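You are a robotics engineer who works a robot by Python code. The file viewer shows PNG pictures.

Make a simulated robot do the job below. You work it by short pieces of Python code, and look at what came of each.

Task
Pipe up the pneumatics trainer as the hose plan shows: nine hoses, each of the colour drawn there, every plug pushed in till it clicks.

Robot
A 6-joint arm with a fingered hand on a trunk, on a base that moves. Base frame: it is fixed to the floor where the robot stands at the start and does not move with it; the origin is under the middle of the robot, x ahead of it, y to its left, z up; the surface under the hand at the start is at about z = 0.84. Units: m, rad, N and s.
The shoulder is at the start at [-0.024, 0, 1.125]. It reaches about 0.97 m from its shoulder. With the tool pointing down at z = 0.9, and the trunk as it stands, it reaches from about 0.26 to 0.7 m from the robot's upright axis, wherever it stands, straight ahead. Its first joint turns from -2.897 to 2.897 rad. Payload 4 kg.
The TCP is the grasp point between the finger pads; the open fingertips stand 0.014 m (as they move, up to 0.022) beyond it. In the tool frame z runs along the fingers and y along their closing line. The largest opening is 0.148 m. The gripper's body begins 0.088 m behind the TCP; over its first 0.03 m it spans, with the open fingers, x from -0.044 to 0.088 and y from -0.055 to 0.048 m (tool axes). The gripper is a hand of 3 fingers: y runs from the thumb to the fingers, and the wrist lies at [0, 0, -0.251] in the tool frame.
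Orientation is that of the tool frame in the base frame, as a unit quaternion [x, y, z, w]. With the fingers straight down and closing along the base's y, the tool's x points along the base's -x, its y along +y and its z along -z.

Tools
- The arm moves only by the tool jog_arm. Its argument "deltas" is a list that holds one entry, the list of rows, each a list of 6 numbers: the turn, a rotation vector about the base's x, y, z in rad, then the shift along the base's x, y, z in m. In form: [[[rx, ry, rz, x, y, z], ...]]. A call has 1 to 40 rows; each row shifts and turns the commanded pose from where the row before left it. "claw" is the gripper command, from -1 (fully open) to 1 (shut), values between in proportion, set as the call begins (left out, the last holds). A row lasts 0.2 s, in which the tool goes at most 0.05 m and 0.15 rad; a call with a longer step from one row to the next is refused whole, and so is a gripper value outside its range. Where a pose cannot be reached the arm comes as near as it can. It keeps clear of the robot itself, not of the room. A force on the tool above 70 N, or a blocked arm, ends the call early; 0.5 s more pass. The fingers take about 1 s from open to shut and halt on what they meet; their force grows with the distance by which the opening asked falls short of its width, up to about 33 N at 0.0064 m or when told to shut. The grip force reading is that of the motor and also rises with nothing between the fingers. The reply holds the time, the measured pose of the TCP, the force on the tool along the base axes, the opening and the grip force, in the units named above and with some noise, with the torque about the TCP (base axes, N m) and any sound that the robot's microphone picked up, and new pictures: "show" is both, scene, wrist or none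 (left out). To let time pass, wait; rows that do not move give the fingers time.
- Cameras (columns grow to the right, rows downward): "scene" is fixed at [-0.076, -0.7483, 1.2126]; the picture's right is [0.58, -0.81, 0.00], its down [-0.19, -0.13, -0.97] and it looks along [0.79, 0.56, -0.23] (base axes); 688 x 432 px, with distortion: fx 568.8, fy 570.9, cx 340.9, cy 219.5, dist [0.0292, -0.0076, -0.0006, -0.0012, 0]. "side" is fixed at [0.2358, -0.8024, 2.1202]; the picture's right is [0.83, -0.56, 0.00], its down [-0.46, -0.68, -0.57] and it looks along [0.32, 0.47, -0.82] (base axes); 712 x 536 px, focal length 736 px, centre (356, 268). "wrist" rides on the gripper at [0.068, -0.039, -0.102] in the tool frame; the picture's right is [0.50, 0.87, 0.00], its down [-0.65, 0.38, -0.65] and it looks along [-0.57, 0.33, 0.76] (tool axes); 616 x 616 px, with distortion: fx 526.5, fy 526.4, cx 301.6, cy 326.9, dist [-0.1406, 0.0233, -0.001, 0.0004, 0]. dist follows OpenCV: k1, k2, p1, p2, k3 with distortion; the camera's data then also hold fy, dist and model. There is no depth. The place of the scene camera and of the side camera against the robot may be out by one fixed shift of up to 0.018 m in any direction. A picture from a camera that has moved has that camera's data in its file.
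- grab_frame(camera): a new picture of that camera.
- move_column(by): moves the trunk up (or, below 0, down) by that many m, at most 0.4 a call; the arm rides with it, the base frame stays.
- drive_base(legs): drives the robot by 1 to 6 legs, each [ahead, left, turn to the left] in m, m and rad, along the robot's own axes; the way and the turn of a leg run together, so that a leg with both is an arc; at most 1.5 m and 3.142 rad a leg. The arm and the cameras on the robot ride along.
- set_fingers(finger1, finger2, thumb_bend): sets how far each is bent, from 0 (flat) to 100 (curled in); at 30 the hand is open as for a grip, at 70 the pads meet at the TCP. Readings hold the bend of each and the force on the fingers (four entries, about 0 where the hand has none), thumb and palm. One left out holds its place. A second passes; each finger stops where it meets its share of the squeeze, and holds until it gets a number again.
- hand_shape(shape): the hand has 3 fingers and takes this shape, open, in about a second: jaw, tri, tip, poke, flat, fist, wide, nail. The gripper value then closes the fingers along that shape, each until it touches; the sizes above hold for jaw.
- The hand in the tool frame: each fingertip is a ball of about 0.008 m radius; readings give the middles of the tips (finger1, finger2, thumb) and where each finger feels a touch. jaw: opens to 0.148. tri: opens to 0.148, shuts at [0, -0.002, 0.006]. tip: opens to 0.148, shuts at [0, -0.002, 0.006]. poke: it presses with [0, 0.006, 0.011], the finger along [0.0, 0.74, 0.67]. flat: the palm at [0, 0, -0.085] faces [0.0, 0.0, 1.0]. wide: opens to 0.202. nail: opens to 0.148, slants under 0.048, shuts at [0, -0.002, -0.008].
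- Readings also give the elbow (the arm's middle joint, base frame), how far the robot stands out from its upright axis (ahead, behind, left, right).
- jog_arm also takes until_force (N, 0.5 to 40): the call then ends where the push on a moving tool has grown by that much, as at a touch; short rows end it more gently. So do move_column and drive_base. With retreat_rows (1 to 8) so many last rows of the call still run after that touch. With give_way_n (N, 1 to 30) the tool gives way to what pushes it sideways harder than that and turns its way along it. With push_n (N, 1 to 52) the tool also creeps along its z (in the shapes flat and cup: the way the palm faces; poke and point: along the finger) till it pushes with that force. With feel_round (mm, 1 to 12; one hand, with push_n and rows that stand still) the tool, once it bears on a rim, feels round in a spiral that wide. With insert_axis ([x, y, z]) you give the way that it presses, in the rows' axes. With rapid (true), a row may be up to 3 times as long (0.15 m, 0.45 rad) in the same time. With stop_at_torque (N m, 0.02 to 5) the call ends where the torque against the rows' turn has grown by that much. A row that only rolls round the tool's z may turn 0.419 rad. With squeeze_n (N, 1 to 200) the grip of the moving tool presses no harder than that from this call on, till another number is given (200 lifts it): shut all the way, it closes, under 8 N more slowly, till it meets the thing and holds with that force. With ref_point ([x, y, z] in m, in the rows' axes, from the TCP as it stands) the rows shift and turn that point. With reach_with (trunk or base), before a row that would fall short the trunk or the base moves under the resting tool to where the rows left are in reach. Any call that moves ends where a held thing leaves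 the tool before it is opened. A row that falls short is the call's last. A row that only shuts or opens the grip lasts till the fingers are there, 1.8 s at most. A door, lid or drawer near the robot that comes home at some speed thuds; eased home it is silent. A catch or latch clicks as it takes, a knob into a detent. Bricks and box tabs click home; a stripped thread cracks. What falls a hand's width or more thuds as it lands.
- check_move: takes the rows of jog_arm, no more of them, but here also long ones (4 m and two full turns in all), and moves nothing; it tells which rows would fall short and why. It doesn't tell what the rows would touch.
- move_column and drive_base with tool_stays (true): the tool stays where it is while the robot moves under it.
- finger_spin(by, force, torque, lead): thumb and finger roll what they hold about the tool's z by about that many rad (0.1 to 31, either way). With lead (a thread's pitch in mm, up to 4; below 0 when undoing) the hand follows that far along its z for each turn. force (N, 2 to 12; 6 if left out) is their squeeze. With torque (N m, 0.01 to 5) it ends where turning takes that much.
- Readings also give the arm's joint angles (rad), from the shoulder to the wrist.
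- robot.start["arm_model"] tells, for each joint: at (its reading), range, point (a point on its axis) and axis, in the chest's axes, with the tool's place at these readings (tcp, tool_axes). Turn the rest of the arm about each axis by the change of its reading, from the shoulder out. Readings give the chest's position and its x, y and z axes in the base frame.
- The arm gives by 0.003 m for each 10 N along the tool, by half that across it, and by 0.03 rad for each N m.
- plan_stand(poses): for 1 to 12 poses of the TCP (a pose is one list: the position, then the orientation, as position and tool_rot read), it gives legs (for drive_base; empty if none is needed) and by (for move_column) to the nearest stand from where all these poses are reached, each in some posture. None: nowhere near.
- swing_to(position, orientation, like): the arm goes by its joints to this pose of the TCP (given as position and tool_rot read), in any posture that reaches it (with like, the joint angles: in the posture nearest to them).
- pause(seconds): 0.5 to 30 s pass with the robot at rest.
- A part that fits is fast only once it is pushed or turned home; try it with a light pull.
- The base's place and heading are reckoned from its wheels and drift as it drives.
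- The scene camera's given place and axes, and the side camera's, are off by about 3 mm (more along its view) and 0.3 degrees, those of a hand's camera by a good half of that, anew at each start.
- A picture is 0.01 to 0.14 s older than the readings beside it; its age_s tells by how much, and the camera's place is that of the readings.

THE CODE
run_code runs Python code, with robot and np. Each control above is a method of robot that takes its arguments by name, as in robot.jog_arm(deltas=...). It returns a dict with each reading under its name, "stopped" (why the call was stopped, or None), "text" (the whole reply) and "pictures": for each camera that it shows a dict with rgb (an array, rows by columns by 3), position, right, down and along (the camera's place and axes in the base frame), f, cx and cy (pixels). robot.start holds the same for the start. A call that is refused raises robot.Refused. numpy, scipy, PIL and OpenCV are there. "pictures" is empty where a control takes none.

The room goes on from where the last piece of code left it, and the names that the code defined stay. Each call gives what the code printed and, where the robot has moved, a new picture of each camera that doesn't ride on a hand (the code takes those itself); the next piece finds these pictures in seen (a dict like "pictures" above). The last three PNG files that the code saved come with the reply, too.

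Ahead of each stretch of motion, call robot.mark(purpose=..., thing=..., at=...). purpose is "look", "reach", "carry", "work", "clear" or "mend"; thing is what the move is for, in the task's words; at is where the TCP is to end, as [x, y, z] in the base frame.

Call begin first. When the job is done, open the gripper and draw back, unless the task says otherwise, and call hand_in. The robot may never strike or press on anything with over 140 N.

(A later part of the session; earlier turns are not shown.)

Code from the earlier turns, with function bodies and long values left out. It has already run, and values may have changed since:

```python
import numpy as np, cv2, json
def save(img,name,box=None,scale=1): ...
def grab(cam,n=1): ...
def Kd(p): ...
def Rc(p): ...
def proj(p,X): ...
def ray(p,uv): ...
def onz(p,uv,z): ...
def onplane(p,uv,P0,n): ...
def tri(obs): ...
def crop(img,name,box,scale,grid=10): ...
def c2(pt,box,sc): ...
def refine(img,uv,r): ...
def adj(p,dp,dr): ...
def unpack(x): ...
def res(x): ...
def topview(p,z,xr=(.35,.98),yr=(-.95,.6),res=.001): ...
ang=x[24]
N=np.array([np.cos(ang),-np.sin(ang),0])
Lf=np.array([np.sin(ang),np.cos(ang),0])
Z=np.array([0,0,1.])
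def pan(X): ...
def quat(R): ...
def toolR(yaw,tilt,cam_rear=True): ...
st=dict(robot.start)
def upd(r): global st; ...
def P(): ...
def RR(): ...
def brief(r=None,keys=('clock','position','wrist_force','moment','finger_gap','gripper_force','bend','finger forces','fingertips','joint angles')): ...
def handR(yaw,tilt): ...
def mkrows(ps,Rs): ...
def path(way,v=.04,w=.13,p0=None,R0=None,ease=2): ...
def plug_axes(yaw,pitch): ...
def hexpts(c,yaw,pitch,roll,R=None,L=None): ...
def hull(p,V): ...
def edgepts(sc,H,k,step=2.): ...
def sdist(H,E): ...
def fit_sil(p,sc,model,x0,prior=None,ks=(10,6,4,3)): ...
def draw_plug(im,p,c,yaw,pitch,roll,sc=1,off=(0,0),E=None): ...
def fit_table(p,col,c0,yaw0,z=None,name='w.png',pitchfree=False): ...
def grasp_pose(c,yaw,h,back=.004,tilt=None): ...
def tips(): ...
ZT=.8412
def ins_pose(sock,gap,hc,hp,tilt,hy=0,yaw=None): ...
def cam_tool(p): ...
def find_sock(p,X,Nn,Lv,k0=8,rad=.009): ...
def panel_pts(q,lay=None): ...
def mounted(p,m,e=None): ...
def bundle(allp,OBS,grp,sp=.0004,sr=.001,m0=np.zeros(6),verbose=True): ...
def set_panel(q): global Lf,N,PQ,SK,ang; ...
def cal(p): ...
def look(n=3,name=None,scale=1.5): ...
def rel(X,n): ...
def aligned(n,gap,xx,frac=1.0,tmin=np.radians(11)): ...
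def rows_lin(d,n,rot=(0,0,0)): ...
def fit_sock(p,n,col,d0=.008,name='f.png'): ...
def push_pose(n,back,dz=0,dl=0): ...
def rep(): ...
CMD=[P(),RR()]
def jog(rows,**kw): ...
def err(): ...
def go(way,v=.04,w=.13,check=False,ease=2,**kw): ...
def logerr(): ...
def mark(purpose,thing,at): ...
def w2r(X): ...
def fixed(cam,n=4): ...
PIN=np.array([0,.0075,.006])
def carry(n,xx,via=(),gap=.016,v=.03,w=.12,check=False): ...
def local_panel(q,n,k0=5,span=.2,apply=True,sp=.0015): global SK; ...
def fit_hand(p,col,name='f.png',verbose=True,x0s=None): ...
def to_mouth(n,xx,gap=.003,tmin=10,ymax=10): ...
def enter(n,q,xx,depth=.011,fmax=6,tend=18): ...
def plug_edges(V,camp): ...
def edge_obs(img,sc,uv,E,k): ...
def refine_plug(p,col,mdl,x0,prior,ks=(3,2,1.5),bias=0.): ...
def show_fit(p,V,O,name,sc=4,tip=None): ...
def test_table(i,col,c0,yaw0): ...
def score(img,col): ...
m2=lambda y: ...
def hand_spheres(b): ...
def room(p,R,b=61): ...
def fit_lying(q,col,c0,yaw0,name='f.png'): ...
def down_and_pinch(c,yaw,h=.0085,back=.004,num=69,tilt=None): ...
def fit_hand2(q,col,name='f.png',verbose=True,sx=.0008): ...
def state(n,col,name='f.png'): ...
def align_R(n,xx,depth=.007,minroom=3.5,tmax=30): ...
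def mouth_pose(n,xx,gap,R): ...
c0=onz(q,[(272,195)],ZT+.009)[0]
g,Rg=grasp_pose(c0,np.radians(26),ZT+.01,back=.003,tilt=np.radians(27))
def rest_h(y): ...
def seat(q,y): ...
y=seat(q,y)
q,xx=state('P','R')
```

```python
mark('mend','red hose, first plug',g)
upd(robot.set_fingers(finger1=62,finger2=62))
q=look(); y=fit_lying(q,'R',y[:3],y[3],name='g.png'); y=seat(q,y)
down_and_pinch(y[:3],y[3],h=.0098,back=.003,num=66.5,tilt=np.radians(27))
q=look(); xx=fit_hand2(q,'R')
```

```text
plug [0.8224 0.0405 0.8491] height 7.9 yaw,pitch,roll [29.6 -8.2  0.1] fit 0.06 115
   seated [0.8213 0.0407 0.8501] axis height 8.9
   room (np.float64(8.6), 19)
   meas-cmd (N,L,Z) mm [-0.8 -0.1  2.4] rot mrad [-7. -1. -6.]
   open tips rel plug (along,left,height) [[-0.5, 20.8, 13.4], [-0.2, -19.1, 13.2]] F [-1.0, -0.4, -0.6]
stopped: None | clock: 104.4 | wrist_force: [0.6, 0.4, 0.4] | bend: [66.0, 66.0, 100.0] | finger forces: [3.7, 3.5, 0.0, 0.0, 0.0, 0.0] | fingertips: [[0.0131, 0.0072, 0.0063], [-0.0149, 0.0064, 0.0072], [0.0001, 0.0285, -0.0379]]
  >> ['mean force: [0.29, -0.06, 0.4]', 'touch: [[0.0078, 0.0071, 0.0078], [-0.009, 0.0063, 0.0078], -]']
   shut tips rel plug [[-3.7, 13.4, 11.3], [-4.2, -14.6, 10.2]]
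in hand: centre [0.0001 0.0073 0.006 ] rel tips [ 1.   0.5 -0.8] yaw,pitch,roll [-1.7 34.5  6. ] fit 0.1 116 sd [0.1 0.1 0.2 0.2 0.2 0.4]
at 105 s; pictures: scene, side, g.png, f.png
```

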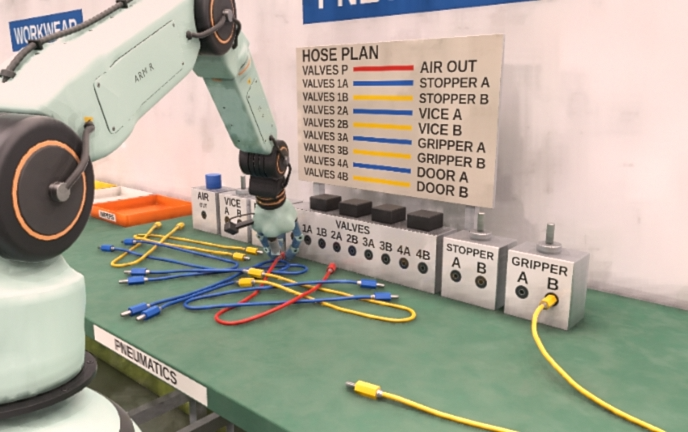

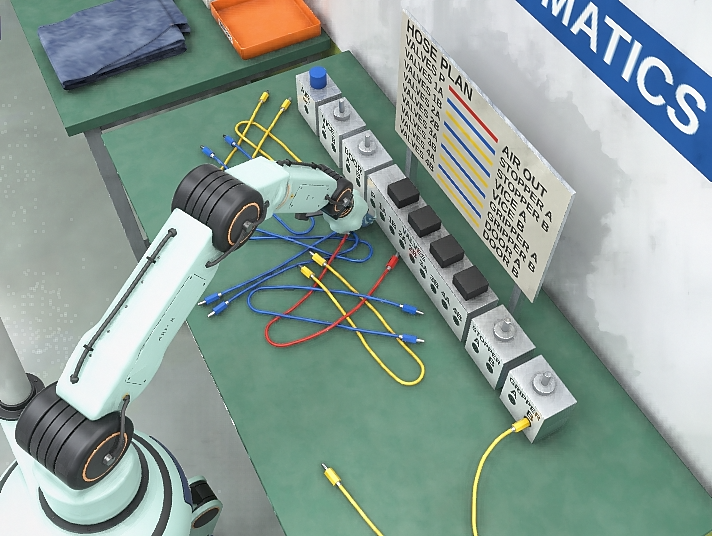

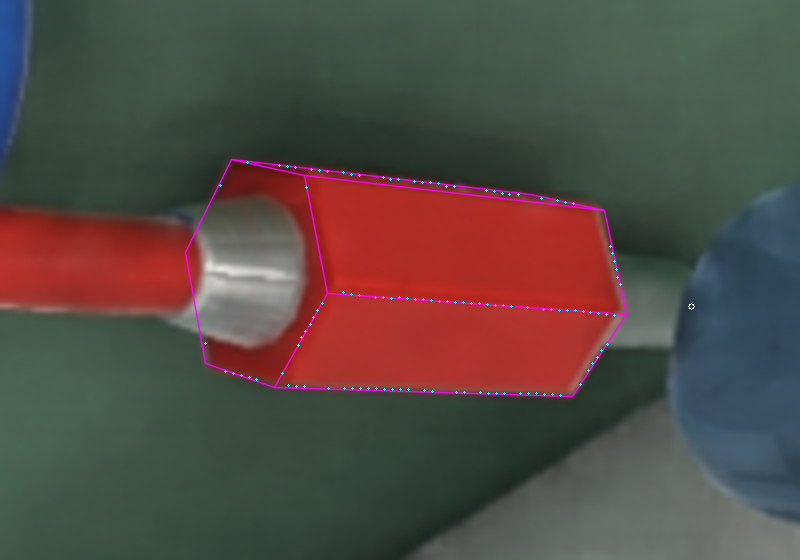

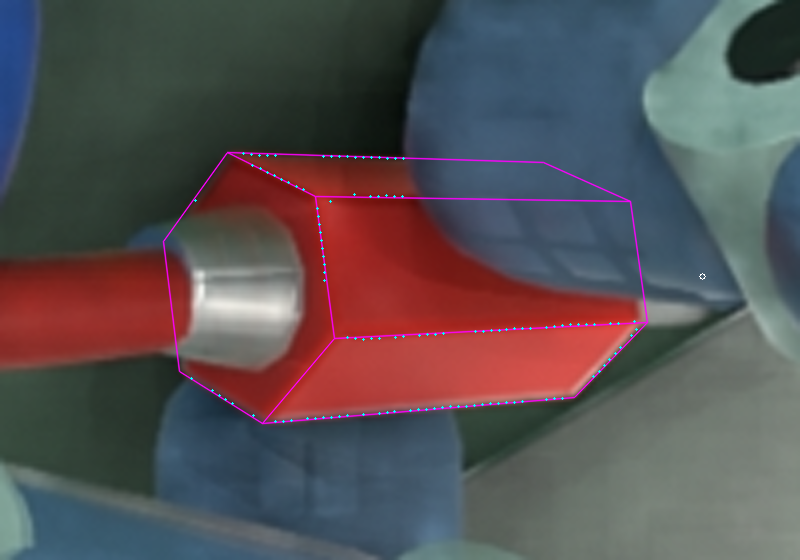

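```python
mark('carry','red hose, plug for VALVES P',SK['P']-N*.05)
jog([[0,0,0,0,0,z] for z in (.002,.004,.007,.01,.007)]); brief(keys=('clock','wrist_force','bend','finger forces','fingertips'))
q,xx=state('P','R',name='g.png')
if xx is not None:
    R1,u,mis=align_R('P',xx,tmax=28); print(u,mis)
    pm=mouth_pose('P',xx,.016,R1)
    way=[(pm+Lf*.06-N*.012+Z*.003,handR(np.radians(28),np.radians(26))),(pm+Lf*.02-N*.012,handR(-ang+.1,np.radians(27))),(pm,R1)]
    go(way,v=.02,w=.12); brief(); err(); logerr()
    q,xx=state('P','R')
```

```text
stopped: stopped in row 5: the held thing left the tool; the commanded pose is now the measured one | clock: 106.4 | wrist_force: [0.0, -0.2, 0.5] | bend: [66.0, 66.0, 100.0] | finger forces: [0.0, 0.0, 0.1, 0.1, 0.0, 0.0] | fingertips: [[0.0132, 0.0077, 0.0052], [-0.0128, 0.0083, 0.006], [0.0001, 0.0285, -0.0379]]
  >> ["joints allow a turn about the tool's z of: [3.142, -2.793]", 'stopped in row 5: the held thing left the tool; the commanded pose is now the measured one']
   seen ['DB', 'P'] panel shift (N,L,Z) [-0.9 -0.   0.3] res 0.3
no plug in hand
at 106 s; pictures: scene, side, g.png
```

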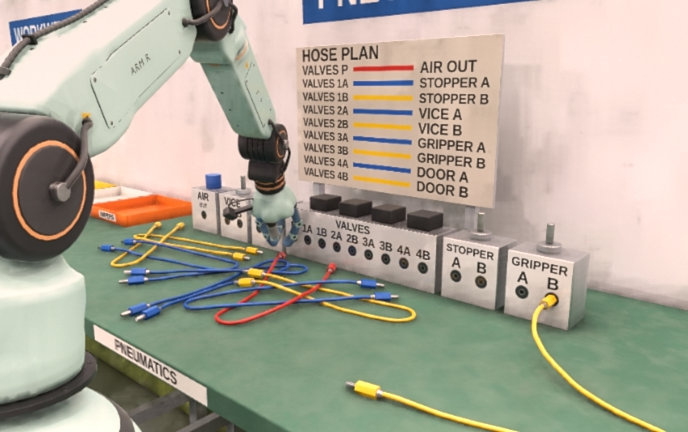

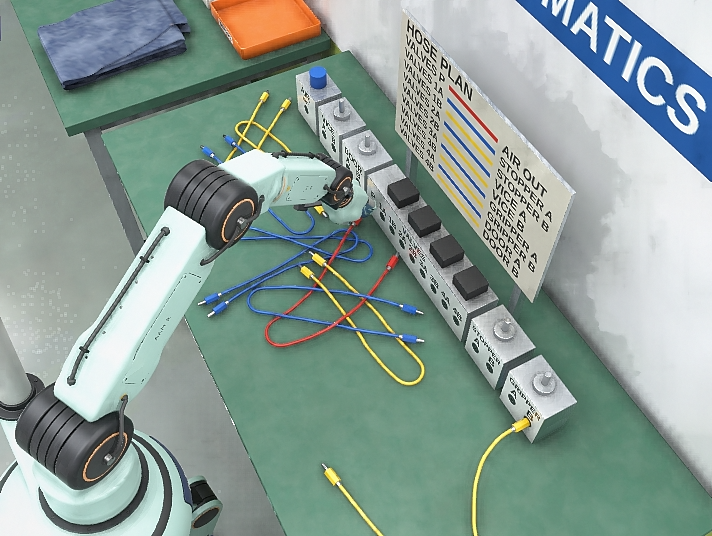

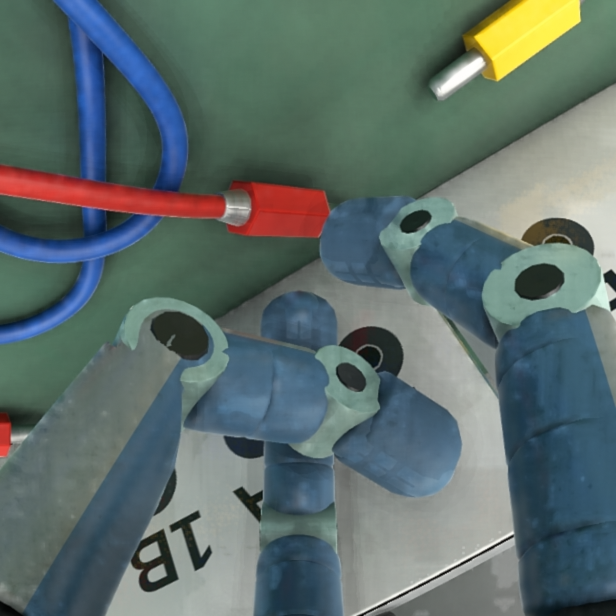

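```python
def down_and_pinch(c,yaw,h=.0085,back=.004,num=69,tilt=None,**kw):
    g,Rg=grasp_pose(c,yaw,ZT+h,back=back,tilt=tilt); print('   room',room(g,Rg,st['bend'][0]))
    off=P()-CMD[0]; off[2]=max(off[2]+.001,.0012)
    go([(g-off*[.6,.6,1],Rg)],v=.016,**kw); err(); logerr()
    t=tips()[:2]; a,b,_=plug_axes(yaw,0); print('   open tips rel plug (along,left,height)',((t-[c[0],c[1],ZT])@np.array([a,b,Z]).T*1000).round(1).tolist(),'F',st['wrist_force'])
    upd(robot.set_fingers(finger1=num,finger2=num)); brief(keys=('clock','wrist_force','bend','finger forces','fingertips'))
    t=tips()[:2]; print('   shut tips rel plug',((t-[c[0],c[1],ZT])@np.array([a,b,Z]).T*1000).round(1).tolist())
mark('mend','red hose, first plug',g)
upd(robot.set_fingers(finger1=62,finger2=62))
q=look(); y=fit_lying(q,'R',y[:3],y[3],name='g.png'); y=seat(q,y)
down_and_pinch(y[:3],y[3],h=.0095,back=.003,num=70,tilt=np.radians(27),squeeze_n=13)
q=look(); xx=fit_hand2(q,'R')
```

```text
plug [0.82   0.0406 0.8493] height 8.1 yaw,pitch,roll [31.1 -8.9 -1. ] fit 0.08 119
   seated [0.8189 0.0407 0.8503] axis height 9.1
   room (np.float64(10.0), 19)
   meas-cmd (N,L,Z) mm [ 0.6 -0.4 -0.8] rot mrad [4. 4. 2.]
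   open tips rel plug (along,left,height) [[0.2, 18.4, 8.9], [1.9, -20.7, 8.5]] F [0.3, 0.5, -0.4]
stopped: None | clock: 109.7 | wrist_force: [-0.3, 1.0, 8.0] | bend: [65.0, 63.0, 99.0] | finger forces: [5.7, 4.3, 0.1, 0.0, 0.1, 0.1] | fingertips: [[0.0136, 0.007, 0.009], [-0.0163, 0.0081, 0.0089], [0.0001, 0.0285, -0.0379]]
  >> ['mean force: [0.51, -0.08, 3.65]', 'touch: [[0.0145, 0.0036, 0.016], [-0.0148, 0.0047, 0.0157], -]']
   shut tips rel plug [[-2.0, 13.1, 8.6], [-1.1, -16.8, 9.2]]
in hand: centre [-0.0011  0.0081  0.0085] rel tips [ 0.2  0.5 -0.5] yaw,pitch,roll [ 2.5 35.3 -7.6] fit 0.1 85 sd [0.2 0.1 0.3 0.3 0.2 0.4]
at 110 s; pictures: scene, side, g.png, f.png
```

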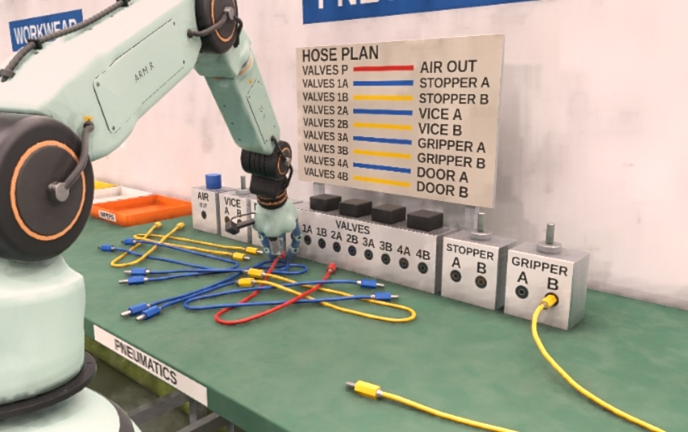

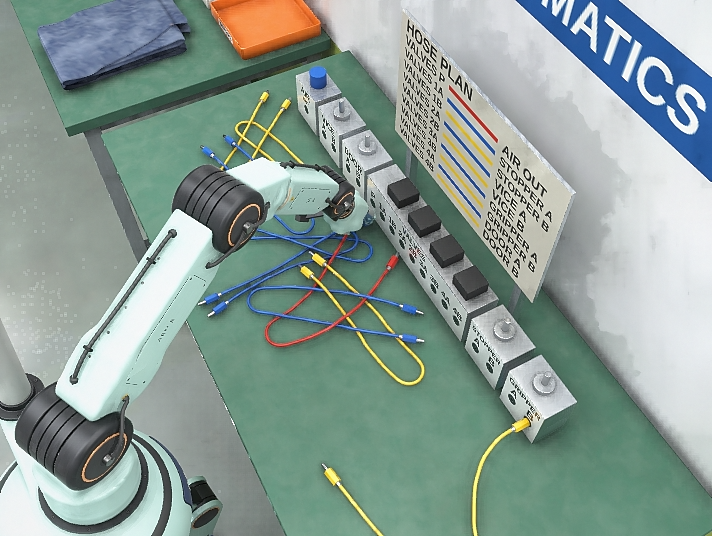

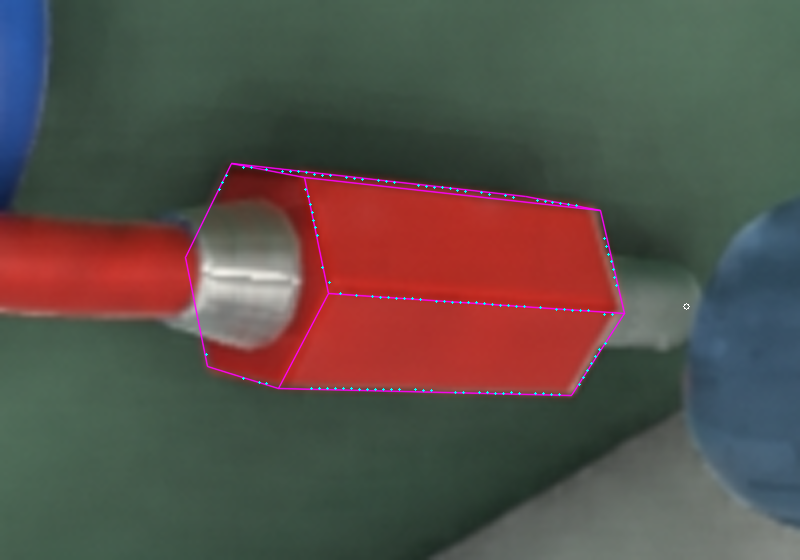

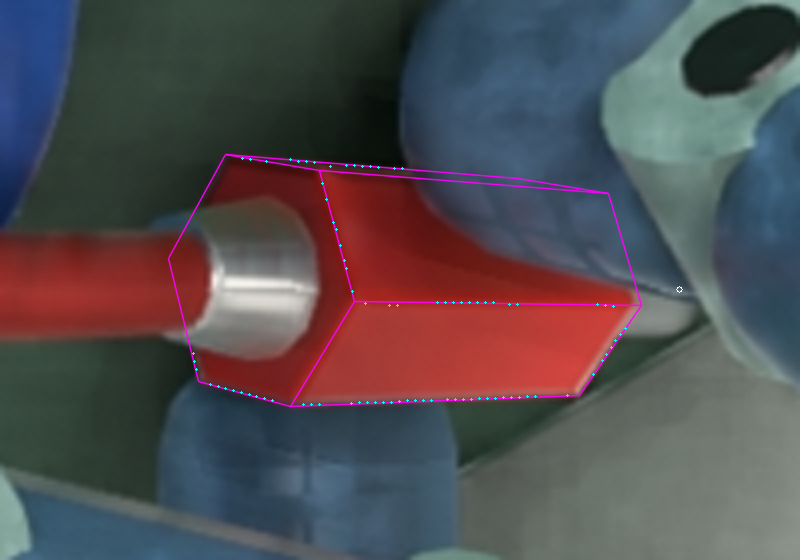

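```python
jog([[0,0,0,0,0,.0007]]*5+[[0]*6]*2); brief(keys=('clock','position','wrist_force','bend','finger forces','fingertips')); print((tips()[:2,2]-ZT)*1000)
q=look(); xx=fit_hand2(q,'R')
```

```text
stopped: None | clock: 111.4 | position: [0.8091, 0.0337, 0.856] | wrist_force: [1.4, 0.3, 3.9] | bend: [66.0, 64.0, 100.0] | finger forces: [3.4, 3.5, 0.1, 0.0, 0.0, 0.0] | fingertips: [[0.0126, 0.0051, 0.0091], [-0.0167, 0.0071, 0.0083], [0.0001, 0.0285, -0.0379]]
  >> ['mean force: [0.8, 0.65, 3.04]', 'touch: [[0.0092, 0.0031, 0.0121], [-0.0132, 0.0053, 0.0137], -]', "joints allow a turn about the tool's z of: [3.316, -2.618]"]
[ 9.0713 10.5724]
in hand: centre [-0.0021  0.0072  0.0093] rel tips [-0.   1.1  0.6] yaw,pitch,roll [ 1.4 34.4 -7.1] fit 0.09 83 sd [0.2 0.2 0.3 0.3 0.2 0.4]
at 111 s; pictures: scene, side, f.png
```

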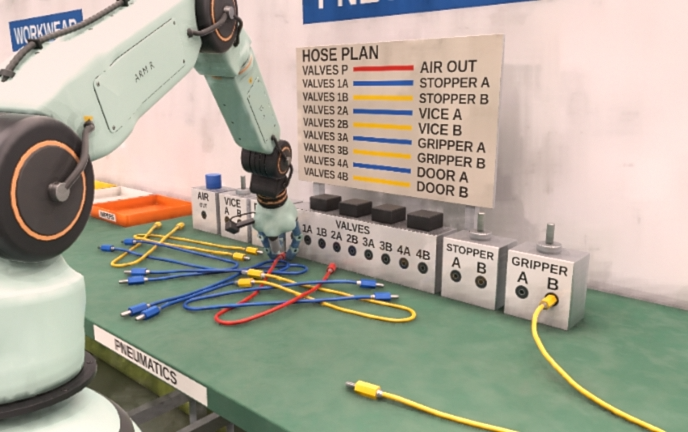

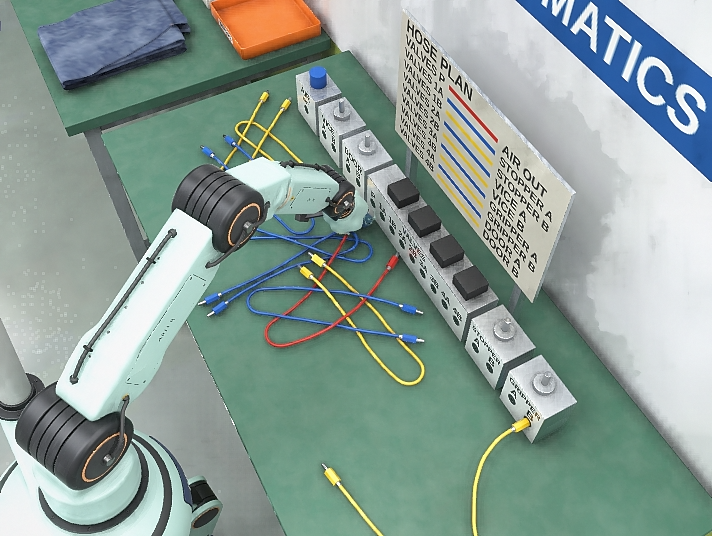

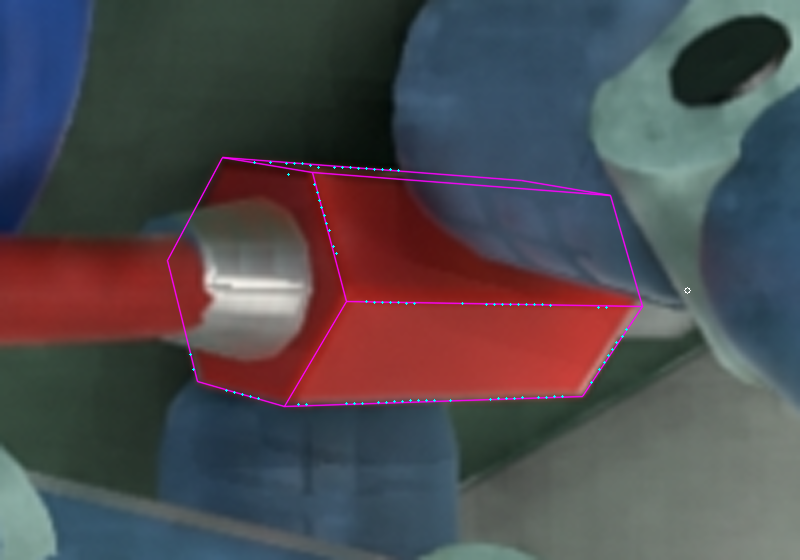

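```python
jog([[0,0,0,0,0,.001]]*5+[[0]*6]); brief(keys=('clock','position','wrist_force','bend','finger forces','fingertips')); print((tips()[:2,2]-ZT)*1000)
q=look(); xx=fit_hand2(q,'R',name='g.png')
if min(st['finger forces'][:2])>1.5:
    mark('carry','red hose, plug for VALVES P',SK['P']-N*.05)
    jog([[0,0,0,0,0,z] for z in (.002,.004,.007,.008,.005)]); brief(keys=('clock','position','wrist_force','bend','finger forces','fingertips'))
    q,xx=state('P','R')
```

```text
stopped: None | clock: 112.7 | position: [0.8079, 0.035, 0.8584] | wrist_force: [0.1, 0.5, 0.5] | bend: [66.0, 64.0, 100.0] | finger forces: [2.2, 2.4, 0.0, 0.0, 0.0, 0.1] | fingertips: [[0.0112, 0.0037, 0.0103], [-0.0156, 0.0047, 0.0093], [0.0001, 0.0285, -0.0379]]
  >> ['touch: [[0.0065, 0.0033, 0.011], [-0.0087, 0.0054, 0.0108], -]', "joints allow a turn about the tool's z of: [3.316, -2.618]"]
[ 9.7254 10.9527]
in hand: centre [-0.0014  0.0048  0.0104] rel tips [0.8 0.6 0.6] yaw,pitch,roll [  1.6  36.1 -10.2] fit 0.09 88 sd [0.2 0.1 0.3 0.3 0.2 0.5]
stopped: stopped in row 5: the held thing left the tool; the commanded pose is now the measured one | clock: 114.4 | position: [0.808, 0.0336, 0.8865] | wrist_force: [0.5, 0.5, 0.1] | bend: [68.0, 67.0, 100.0] | finger forces: [0.0, 0.0, 0.0, 0.0, 0.0, 0.1] | fingertips: [[0.0079, 0.003, 0.0086], [-0.0111, 0.0026, 0.0093], [0.0005, 0.0286, -0.0399]]
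  >> ["joints allow a turn about the tool's z of: [3.316, -2.618]", 'stopped in row 5: the held thing left the tool; the commanded pose is now the measured one']
   seen ['DB', 'P'] panel shift (N,L,Z) [-1.1 -0.4 -0.4] res 0.9
no plug in hand
at 114 s; pictures: scene, side, g.png, f.png
```

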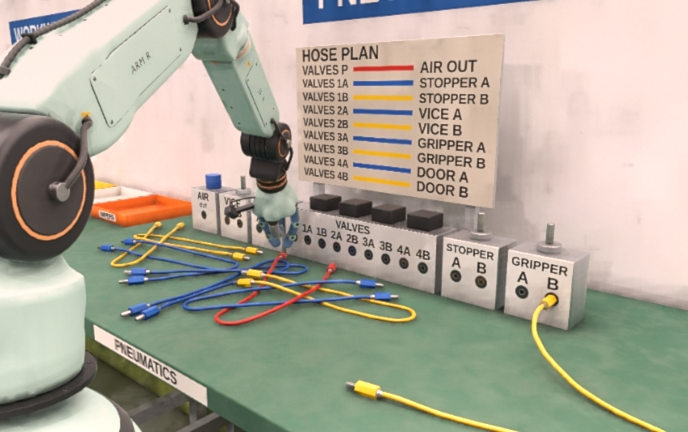

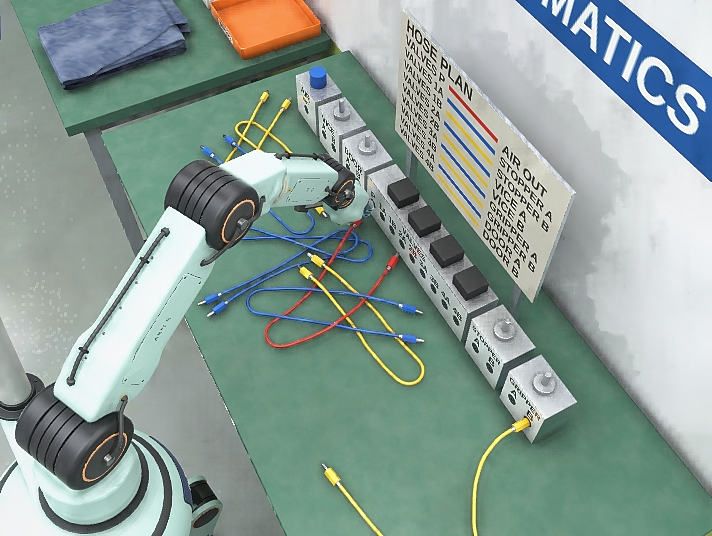

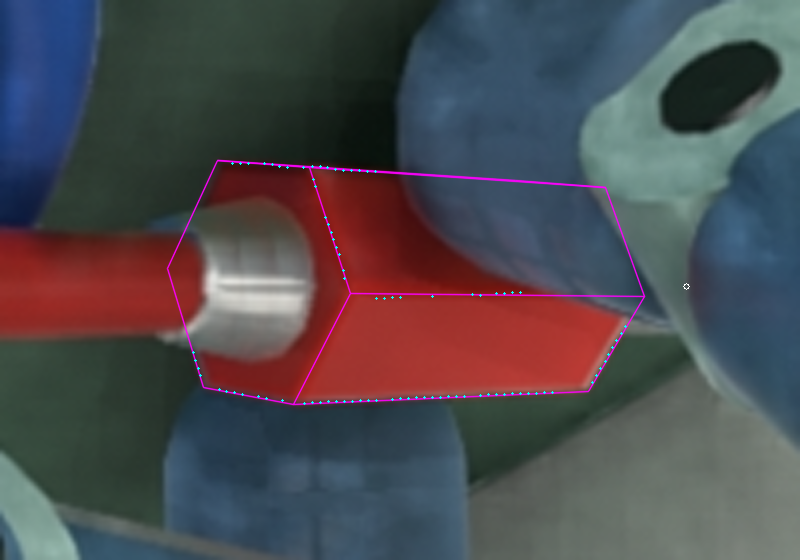

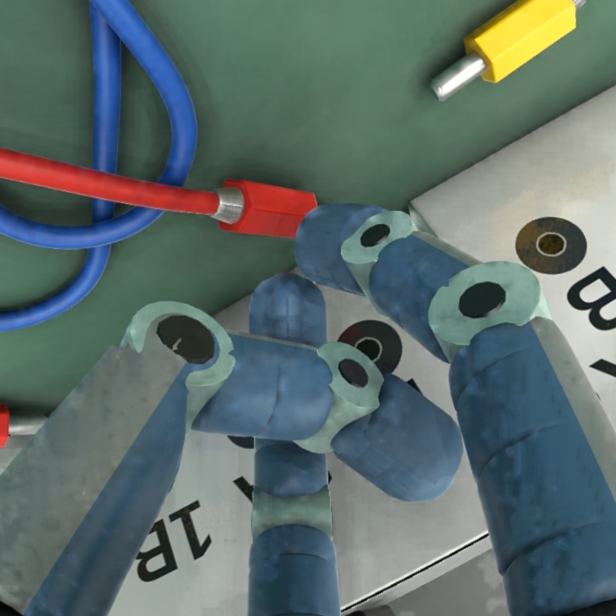

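```python
def down(c,yaw,h,back=.003,tilt=None,**kw):
    g,Rg=grasp_pose(c,yaw,ZT+h,back=back,tilt=tilt); print('   room',room(g,Rg,st['bend'][0]))
    go([(g+Z*.005-(P()-CMD[0])*[.6,.6,0],Rg)],v=.016,**kw); err(); logerr()
    pin=P()+RR()@PIN; d=g+Rg@PIN-pin; jog(rows_lin(d*[.7,.7,1],2)+[[0]*6]); err(); logerr()
    pin=P()+RR()@PIN; a,b,_=plug_axes(yaw,0); print('   pinch point rel plug (along,left,height)',((pin-[c[0],c[1],ZT])@np.array([a,b,Z]).T*1000).round(1),'F',st['wrist_force'])
    return pin[2]-ZT
def pinch(c,yaw,num=69):
    a,b,_=plug_axes(yaw,0)
    upd(robot.set_fingers(finger1=num,finger2=num)); brief(keys=('clock','wrist_force','bend','finger forces','fingertips'))
    t=tips()[:2]; print('   shut tips rel plug',((t-[c[0],c[1],ZT])@np.array([a,b,Z]).T*1000).round(1).tolist())
mark('mend','red hose, first plug',g)
upd(robot.set_fingers(finger1=62,finger2=62))
q=look(); y=fit_lying(q,'R',y[:3],y[3],name='g.png'); y=seat(q,y)
h=down(y[:3],y[3],.0125,tilt=np.radians(26),squeeze_n=200)
if .0113<h<.0137:
    pinch(y[:3],y[3]); q=look(); xx=fit_hand2(q,'R')
```

```text
plug [0.8177 0.0362 0.8501] height 8.9 yaw,pitch,roll [29.  -9.2 -0.1] fit 0.06 112
   seated [0.8175 0.0362 0.8503] axis height 9.1
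   room (np.float64(11.7), 19)
   meas-cmd (N,L,Z) mm [ 0.   0.4 -1.5] rot mrad [4. 2. 2.]
   meas-cmd (N,L,Z) mm [ 0.7 -0.1 -0.9] rot mrad [4. 2. 2.]
   pinch point rel plug (along,left,height) [-2.7 -0.7 13.1] F [-0.4, 0.4, 0.1]
stopped: None | clock: 118.7 | wrist_force: [0.5, -0.3, 2.8] | bend: [67.0, 67.0, 100.0] | finger forces: [12.1, 11.9, 0.0, 0.0, 0.0, 0.0] | fingertips: [[0.0113, 0.0038, 0.0084], [-0.0111, 0.004, 0.0088], [0.0004, 0.0283, -0.0379]]
  >> ['mean force: [0.6, 0.51, 1.51]', 'touch: [[0.0069, 0.0035, 0.0097], [-0.0069, 0.0028, 0.0101], -]']
   shut tips rel plug [[-6.0, 10.2, 9.2], [-5.6, -12.2, 8.9]]
in hand: centre [0.0001 0.0053 0.0112] rel tips [-0.   1.4  2.6] yaw,pitch,roll [-0.1 28.1  0.1] fit 0.11 71 sd [0.2 0.1 0.3 0.2 0.2 0.5]
at 119 s; pictures: scene, side, g.png, f.png
```

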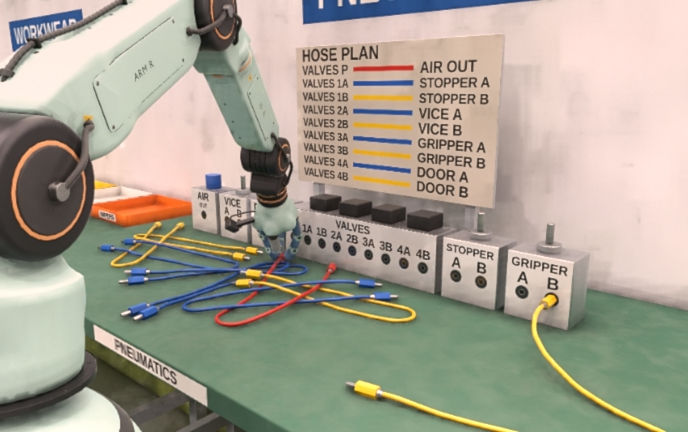

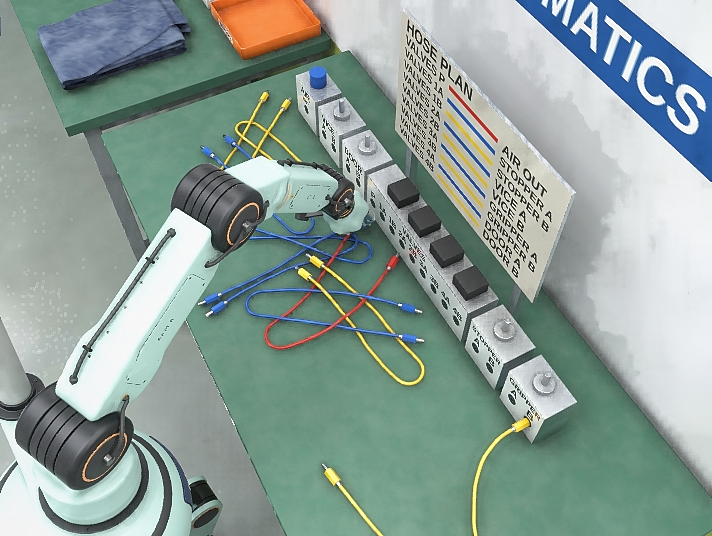

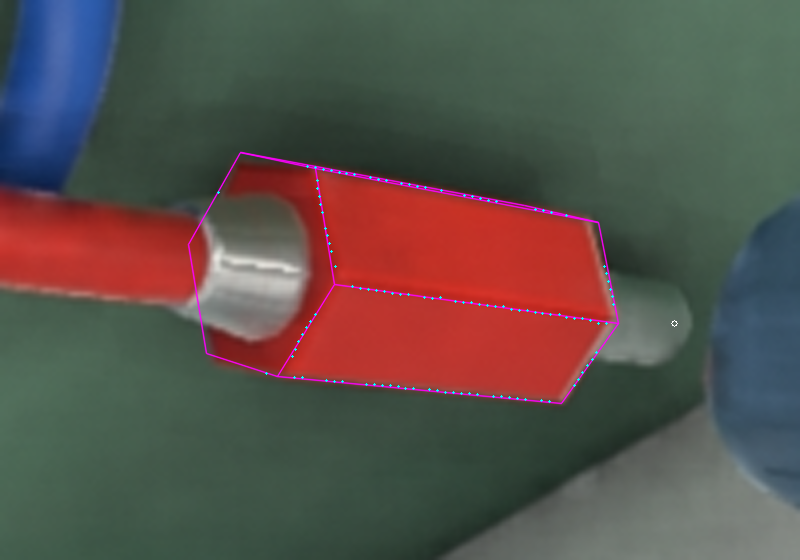

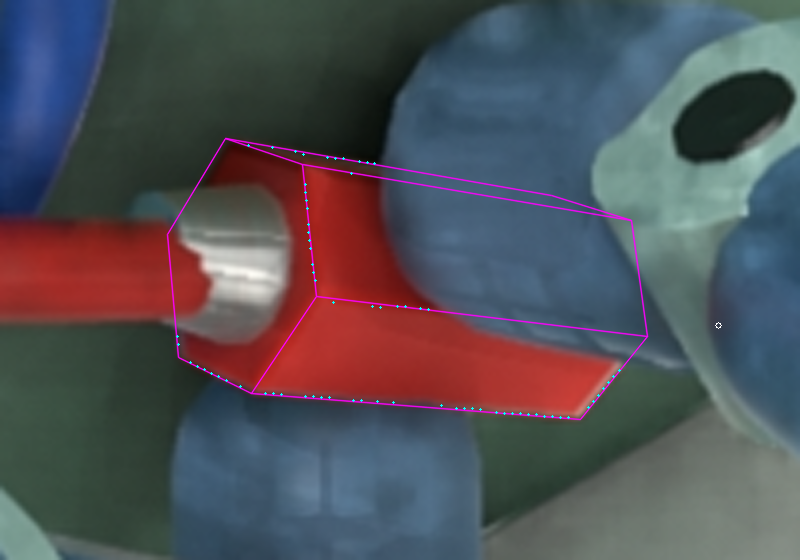

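```python
mark('carry','red hose, plug for VALVES P',SK['P']-N*.05)
jog([[0,0,0,0,0,z] for z in (.0015,.002,.003,.005,.008,.008)]); brief(keys=('clock','wrist_force','bend','finger forces','fingertips'))
q,xx=state('P','R',name='g.png')
if xx is not None:
    R1,u,mis=align_R('P',xx,tmax=22); print(u,mis)
    pm=mouth_pose('P',xx,.014,R1)
    way=[(pm+Lf*.055-N*.012+Z*.002,handR(np.radians(28),np.radians(24))),(pm+Lf*.018-N*.012,handR(-ang+.12,np.radians(23))),(pm,R1)]
    go(way,v=.02,w=.12); brief(); err(); logerr()
    q,xx=state('P','R')
```

```text
stopped: None | clock: 120.4 | wrist_force: [0.5, -0.3, -0.2] | bend: [67.0, 67.0, 100.0] | finger forces: [10.4, 10.4, 0.0, 0.1, 0.1, 0.0] | fingertips: [[0.0111, 0.005, 0.0072], [-0.0101, 0.0058, 0.0077], [0.0004, 0.0283, -0.0379]]
  >> ['touch: [[0.0068, 0.0054, 0.0118], [-0.0055, 0.0054, 0.0118], -]', "joints allow a turn about the tool's z of: [3.142, -2.793]"]
   seen ['DB', 'P'] panel shift (N,L,Z) [-1.3  1.3 -0. ] res 0.5
in hand: centre [-0.0004  0.0051  0.0135] rel tips [-0.9 -0.3  6.1] yaw,pitch,roll [ 0.5 24.2 -1.5] fit 0.16 58 sd [0.3 0.2 0.4 0.4 0.3 0.6]
tip rel P [-17.2  11.7 -10.6] meets face at [ 23.8 -10. ] dir left,up deg [35.   1.7] room (np.float64(21.3), 19)
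[ 0.5 22. ] [-0.  -2.2]
stopped: None | clock: 123.1 | position: [0.8055, 0.0452, 0.8954] | wrist_force: [-1.2, -0.4, -0.5] | moment: [-0.04, 0.0, 0.03] | finger_gap: 0.0377 | gripper_force: 10.9 | bend: [67.0, 67.0, 100.0] | finger forces: [11.2, 11.0, 0.0, 0.1, 0.0, 0.0] | fingertips: [[0.0111, 0.005, 0.0072], [-0.0104, 0.0065, 0.0088], [0.0004, 0.0283, -0.0379]] | joint angles: [-0.478, 0.873, 0.0, 1.204, -0.438, 0.663, 0.883]
  >> ['touch: [[0.0074, 0.0055, 0.0124], [-0.0043, 0.0063, 0.0127], -]', "joints allow a turn about the tool's z of: [2.094, -3.84]"]
   meas-cmd (N,L,Z) mm [ 0.2  1.2 -1.8] rot mrad [-0. -1.  0.]
   seen ['DB', '2A', '2B'] panel shift (N,L,Z) [-0.7 -0.4  0.4] res 0.2
in hand: centre [-0.0002  0.0064  0.0145] rel tips [-0.6  0.7  6.5] yaw,pitch,roll [-7.  11.   1.8] fit 0.06 65 sd [0.1 0.1 0.2 0.3 0.4 0.3]
tip rel P [-13.2   7.3   4.5] meets face at [9.  7.1] dir left,up deg [ 7.3 10.9] room (np.float64(34.1), 24)
at 123 s; pictures: scene, side, g.png, f.png
```

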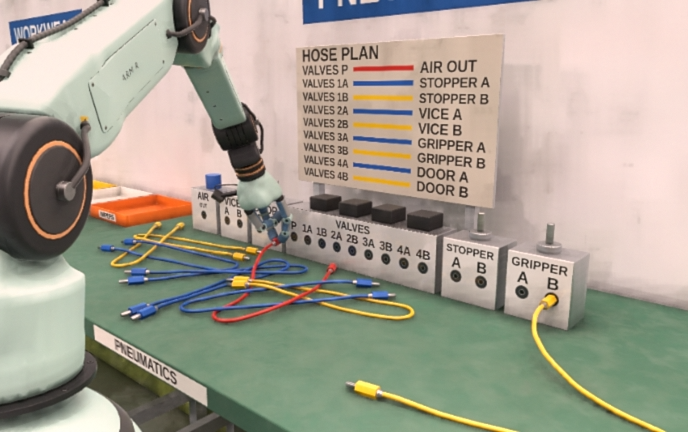

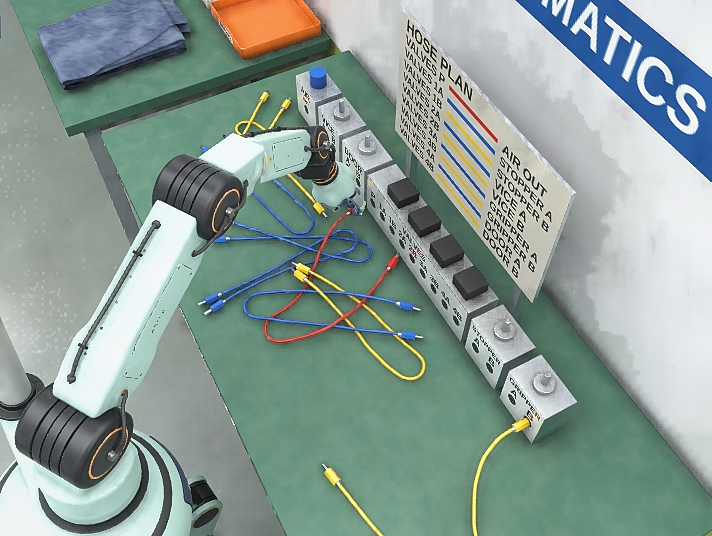

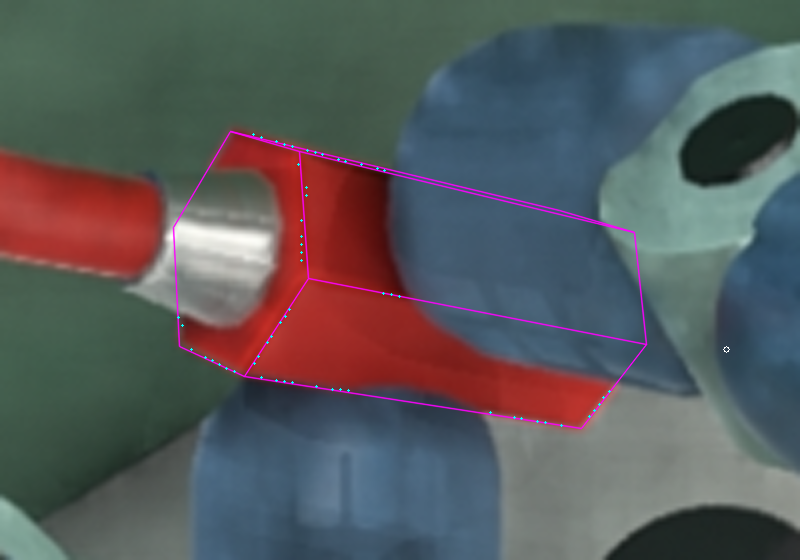

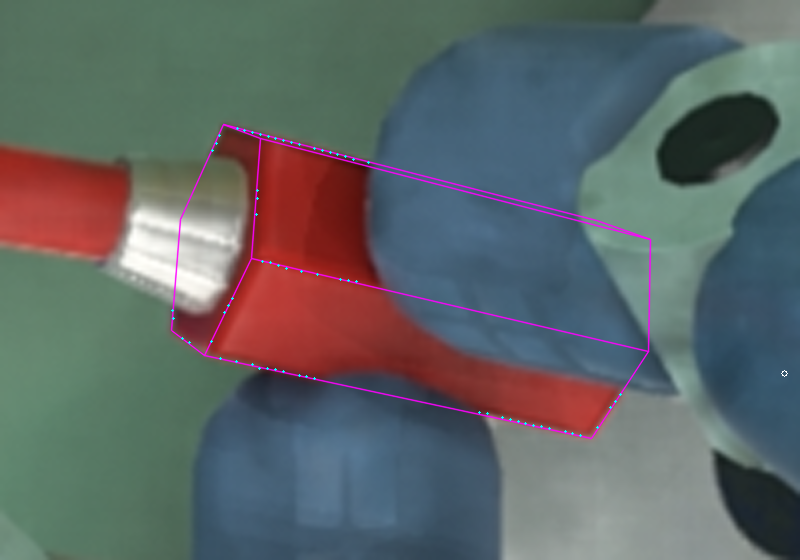

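```python
def to_mouth(n,xx,gap=.004,minroom=2.5):
    R1,u,mis=align_R(n,xx,depth=.007,minroom=minroom); print('   hand yaw,tilt',u,'left over',mis)
    p=mouth_pose(n,xx,gap,R1); off=P()-CMD[0]; Roff=RR()@CMD[1].T
    go([(p-off*.7,R1)],v=.012,w=.08); err(); logerr()
to_mouth('P',xx)
q,xx=state('P','R')
```

```text
hand yaw,tilt [-6.9 11.1] left over [-0.  0.]
   meas-cmd (N,L,Z) mm [-0.6  0.6 -1.3] rot mrad [ 1.  1. -0.]
   seen ['DB', '2B'] panel shift (N,L,Z) [-0.9  0.5  0.2] res 0.2
in hand: centre [0.0002 0.0081 0.0155] rel tips [-0.8  2.7  8.5] yaw,pitch,roll [-15.9  -0.4   2.3] fit 0.05 69 sd [0.3 0.2 0.6 0.2 0.3 0.4]
tip rel P [-3.5  5.3  4.9] meets face at [5.8 5.5] dir left,up deg [ 9.3 11. ] room (np.float64(15.5), 24)
at 125 s; pictures: scene, side, f.png
```

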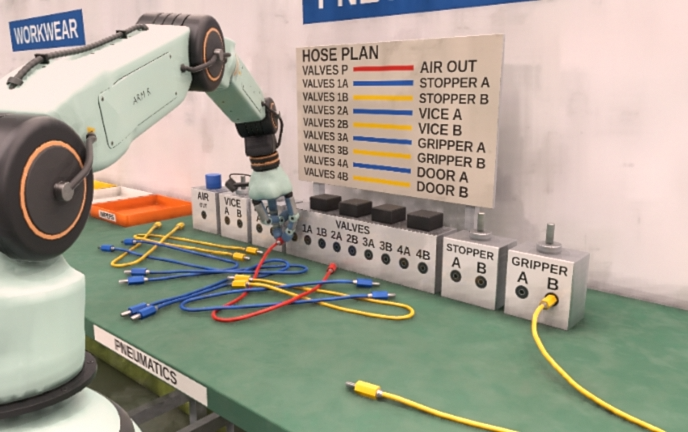

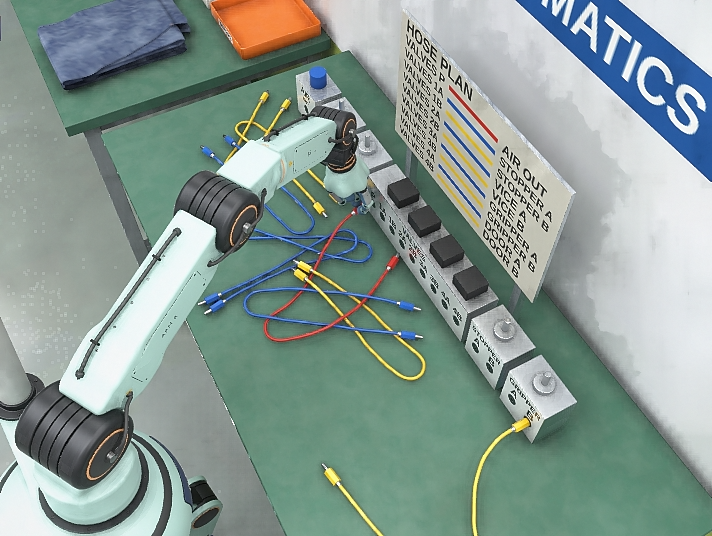

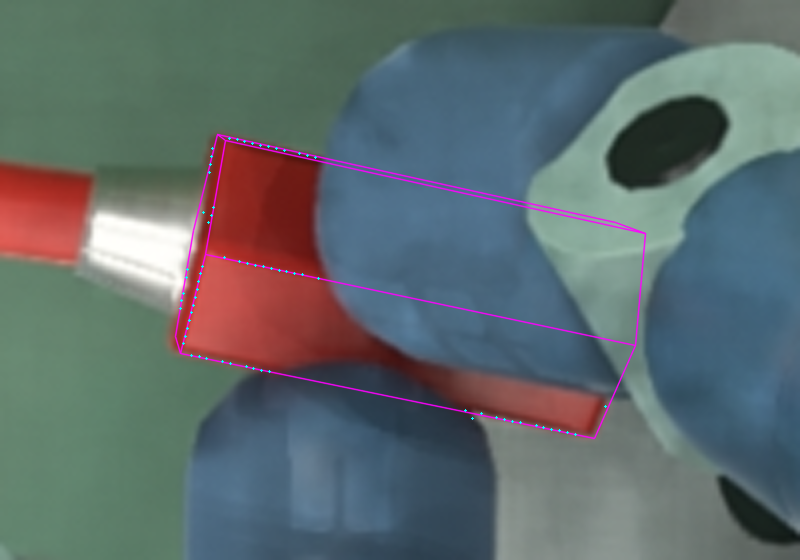

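```python
def tip_of(q,xx):
    a=plug_axes(np.pi/2+xx[3],xx[4])[0]; return q['T']+q['Rt']@(xx[:3]+.03*a),q['Rt']@a
def shift_to_mouth(n,q,xx,gap=.003):
    t,aw=tip_of(q,xx); d=SK[n]-aw*gap/(aw@N)-t; print('   shift',(d@np.array([N,Lf,Z]).T*1000).round(1))
    k=max(2,int(np.ceil(np.linalg.norm(d)/.006))); jog(rows_lin(d,k)+[[0]*6]); err(); logerr()
shift_to_mouth('P',q,xx)
q,xx=state('P','R')
```

```text
shift [ 0.5 -5.8 -5.5]
   meas-cmd (N,L,Z) mm [ 0.1 -0.4 -1. ] rot mrad [3. 2. 0.]
   seen ['DB', '2B'] panel shift (N,L,Z) [-1.7  0.5 -0.4] res 0.2
in hand: centre [0.     0.0083 0.016 ] rel tips [-1.7  2.1  9.1] yaw,pitch,roll [-15.6  -0.5   2.7] fit 0.09 65 sd [0.3 0.1 0.4 0.2 0.3 0.4]
tip rel P [-2.3 -1.4 -0.8] meets face at [-1.  -0.3] dir left,up deg [ 9. 11.] room (np.float64(15.3), 24)
at 126 s; pictures: scene, side, f.png
```

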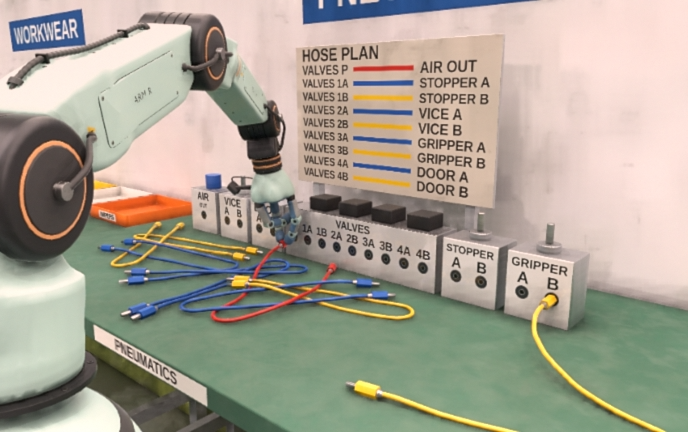

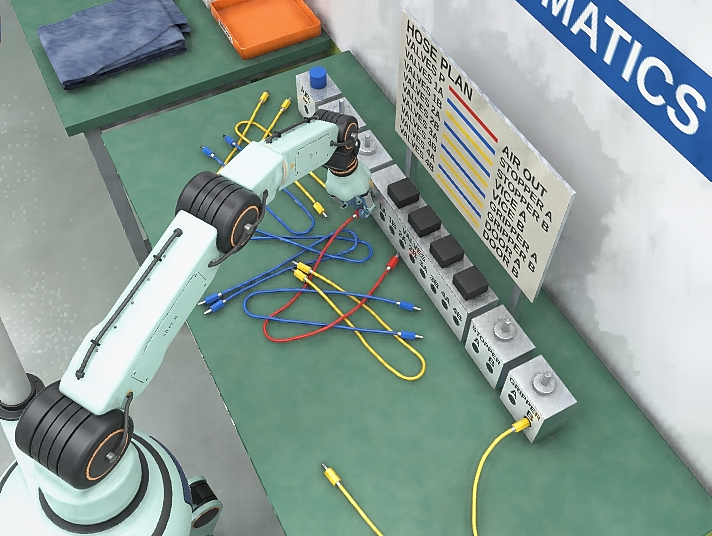

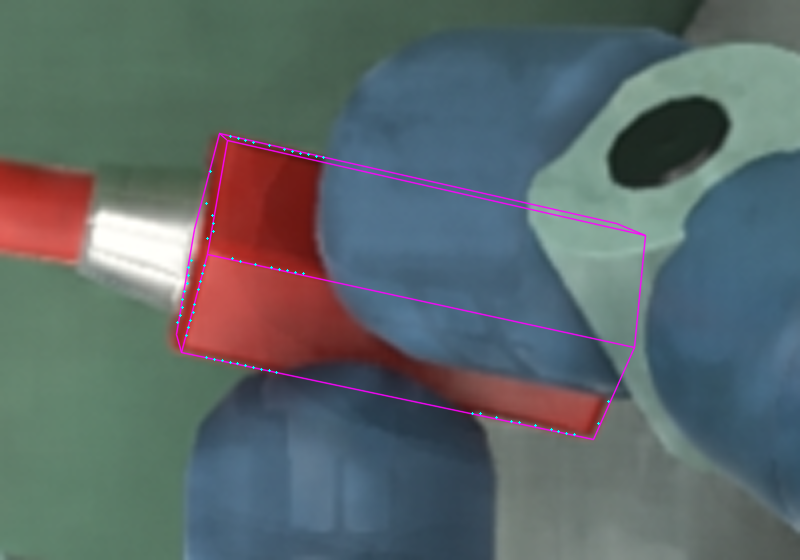

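```python
t,aw=tip_of(q,xx)
mark('work','red hose, plug into VALVES P',P()+N*.01)
p0=P()
jog(rows_lin(aw*.006,4)+rows_lin(N*.005+Lf*.0015+Z*.0015,4),until_force=2.5); brief(); print('moved',(P()-p0)@np.array([N,Lf,Z]).T)
q,xx=state('P','R')
```

```text
stopped: stopped in row 7: the force on the tool changed by as much as was asked; the commanded pose now lies on the row's line, as far along as the tool got | clock: 127.7 | position: [0.8247, 0.0366, 0.8946] | wrist_force: [-0.9, -0.9, -0.8] | moment: [-0.04, 0.05, 0.0] | finger_gap: 0.038 | gripper_force: 11.5 | bend: [69.0, 68.0, 100.0] | finger forces: [11.0, 12.2, 0.0, 0.0, 0.0, 0.0] | fingertips: [[0.0096, 0.0021, 0.0069], [-0.0089, 0.0077, 0.0076], [0.0004, 0.0283, -0.0379]] | joint angles: [-0.426, 1.038, 0.0, 0.812, -0.199, 1.026, 0.744]
  >> ['touch: [[0.0073, 0.0041, 0.0123], [-0.0047, 0.0068, 0.0112], -]', "joints allow a turn about the tool's z of: [2.269, -3.665]", "stopped in row 7: the force on the tool changed by as much as was asked; the commanded pose now lies on the row's line, as far along as the tool got"]
moved [0.0084 0.0025 0.0014]
   seen ['DB', '2A', '2B'] panel shift (N,L,Z) [-0.7  0.  -0. ] res 0.3
in hand: centre [-0.0008  0.0066  0.0164] rel tips [-1.2  1.7  9.1] yaw,pitch,roll [-17.    1.    2.6] fit 0.07 64 sd [0.2 0.1 0.3 0.2 0.3 0.3]
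tip rel P [ 3.6 -0.2 -0.6] meets face at [-0.9 -1.2] dir left,up deg [10.4  9.5] room (np.float64(6.8), 24)
at 128 s; pictures: scene, side, f.png
```

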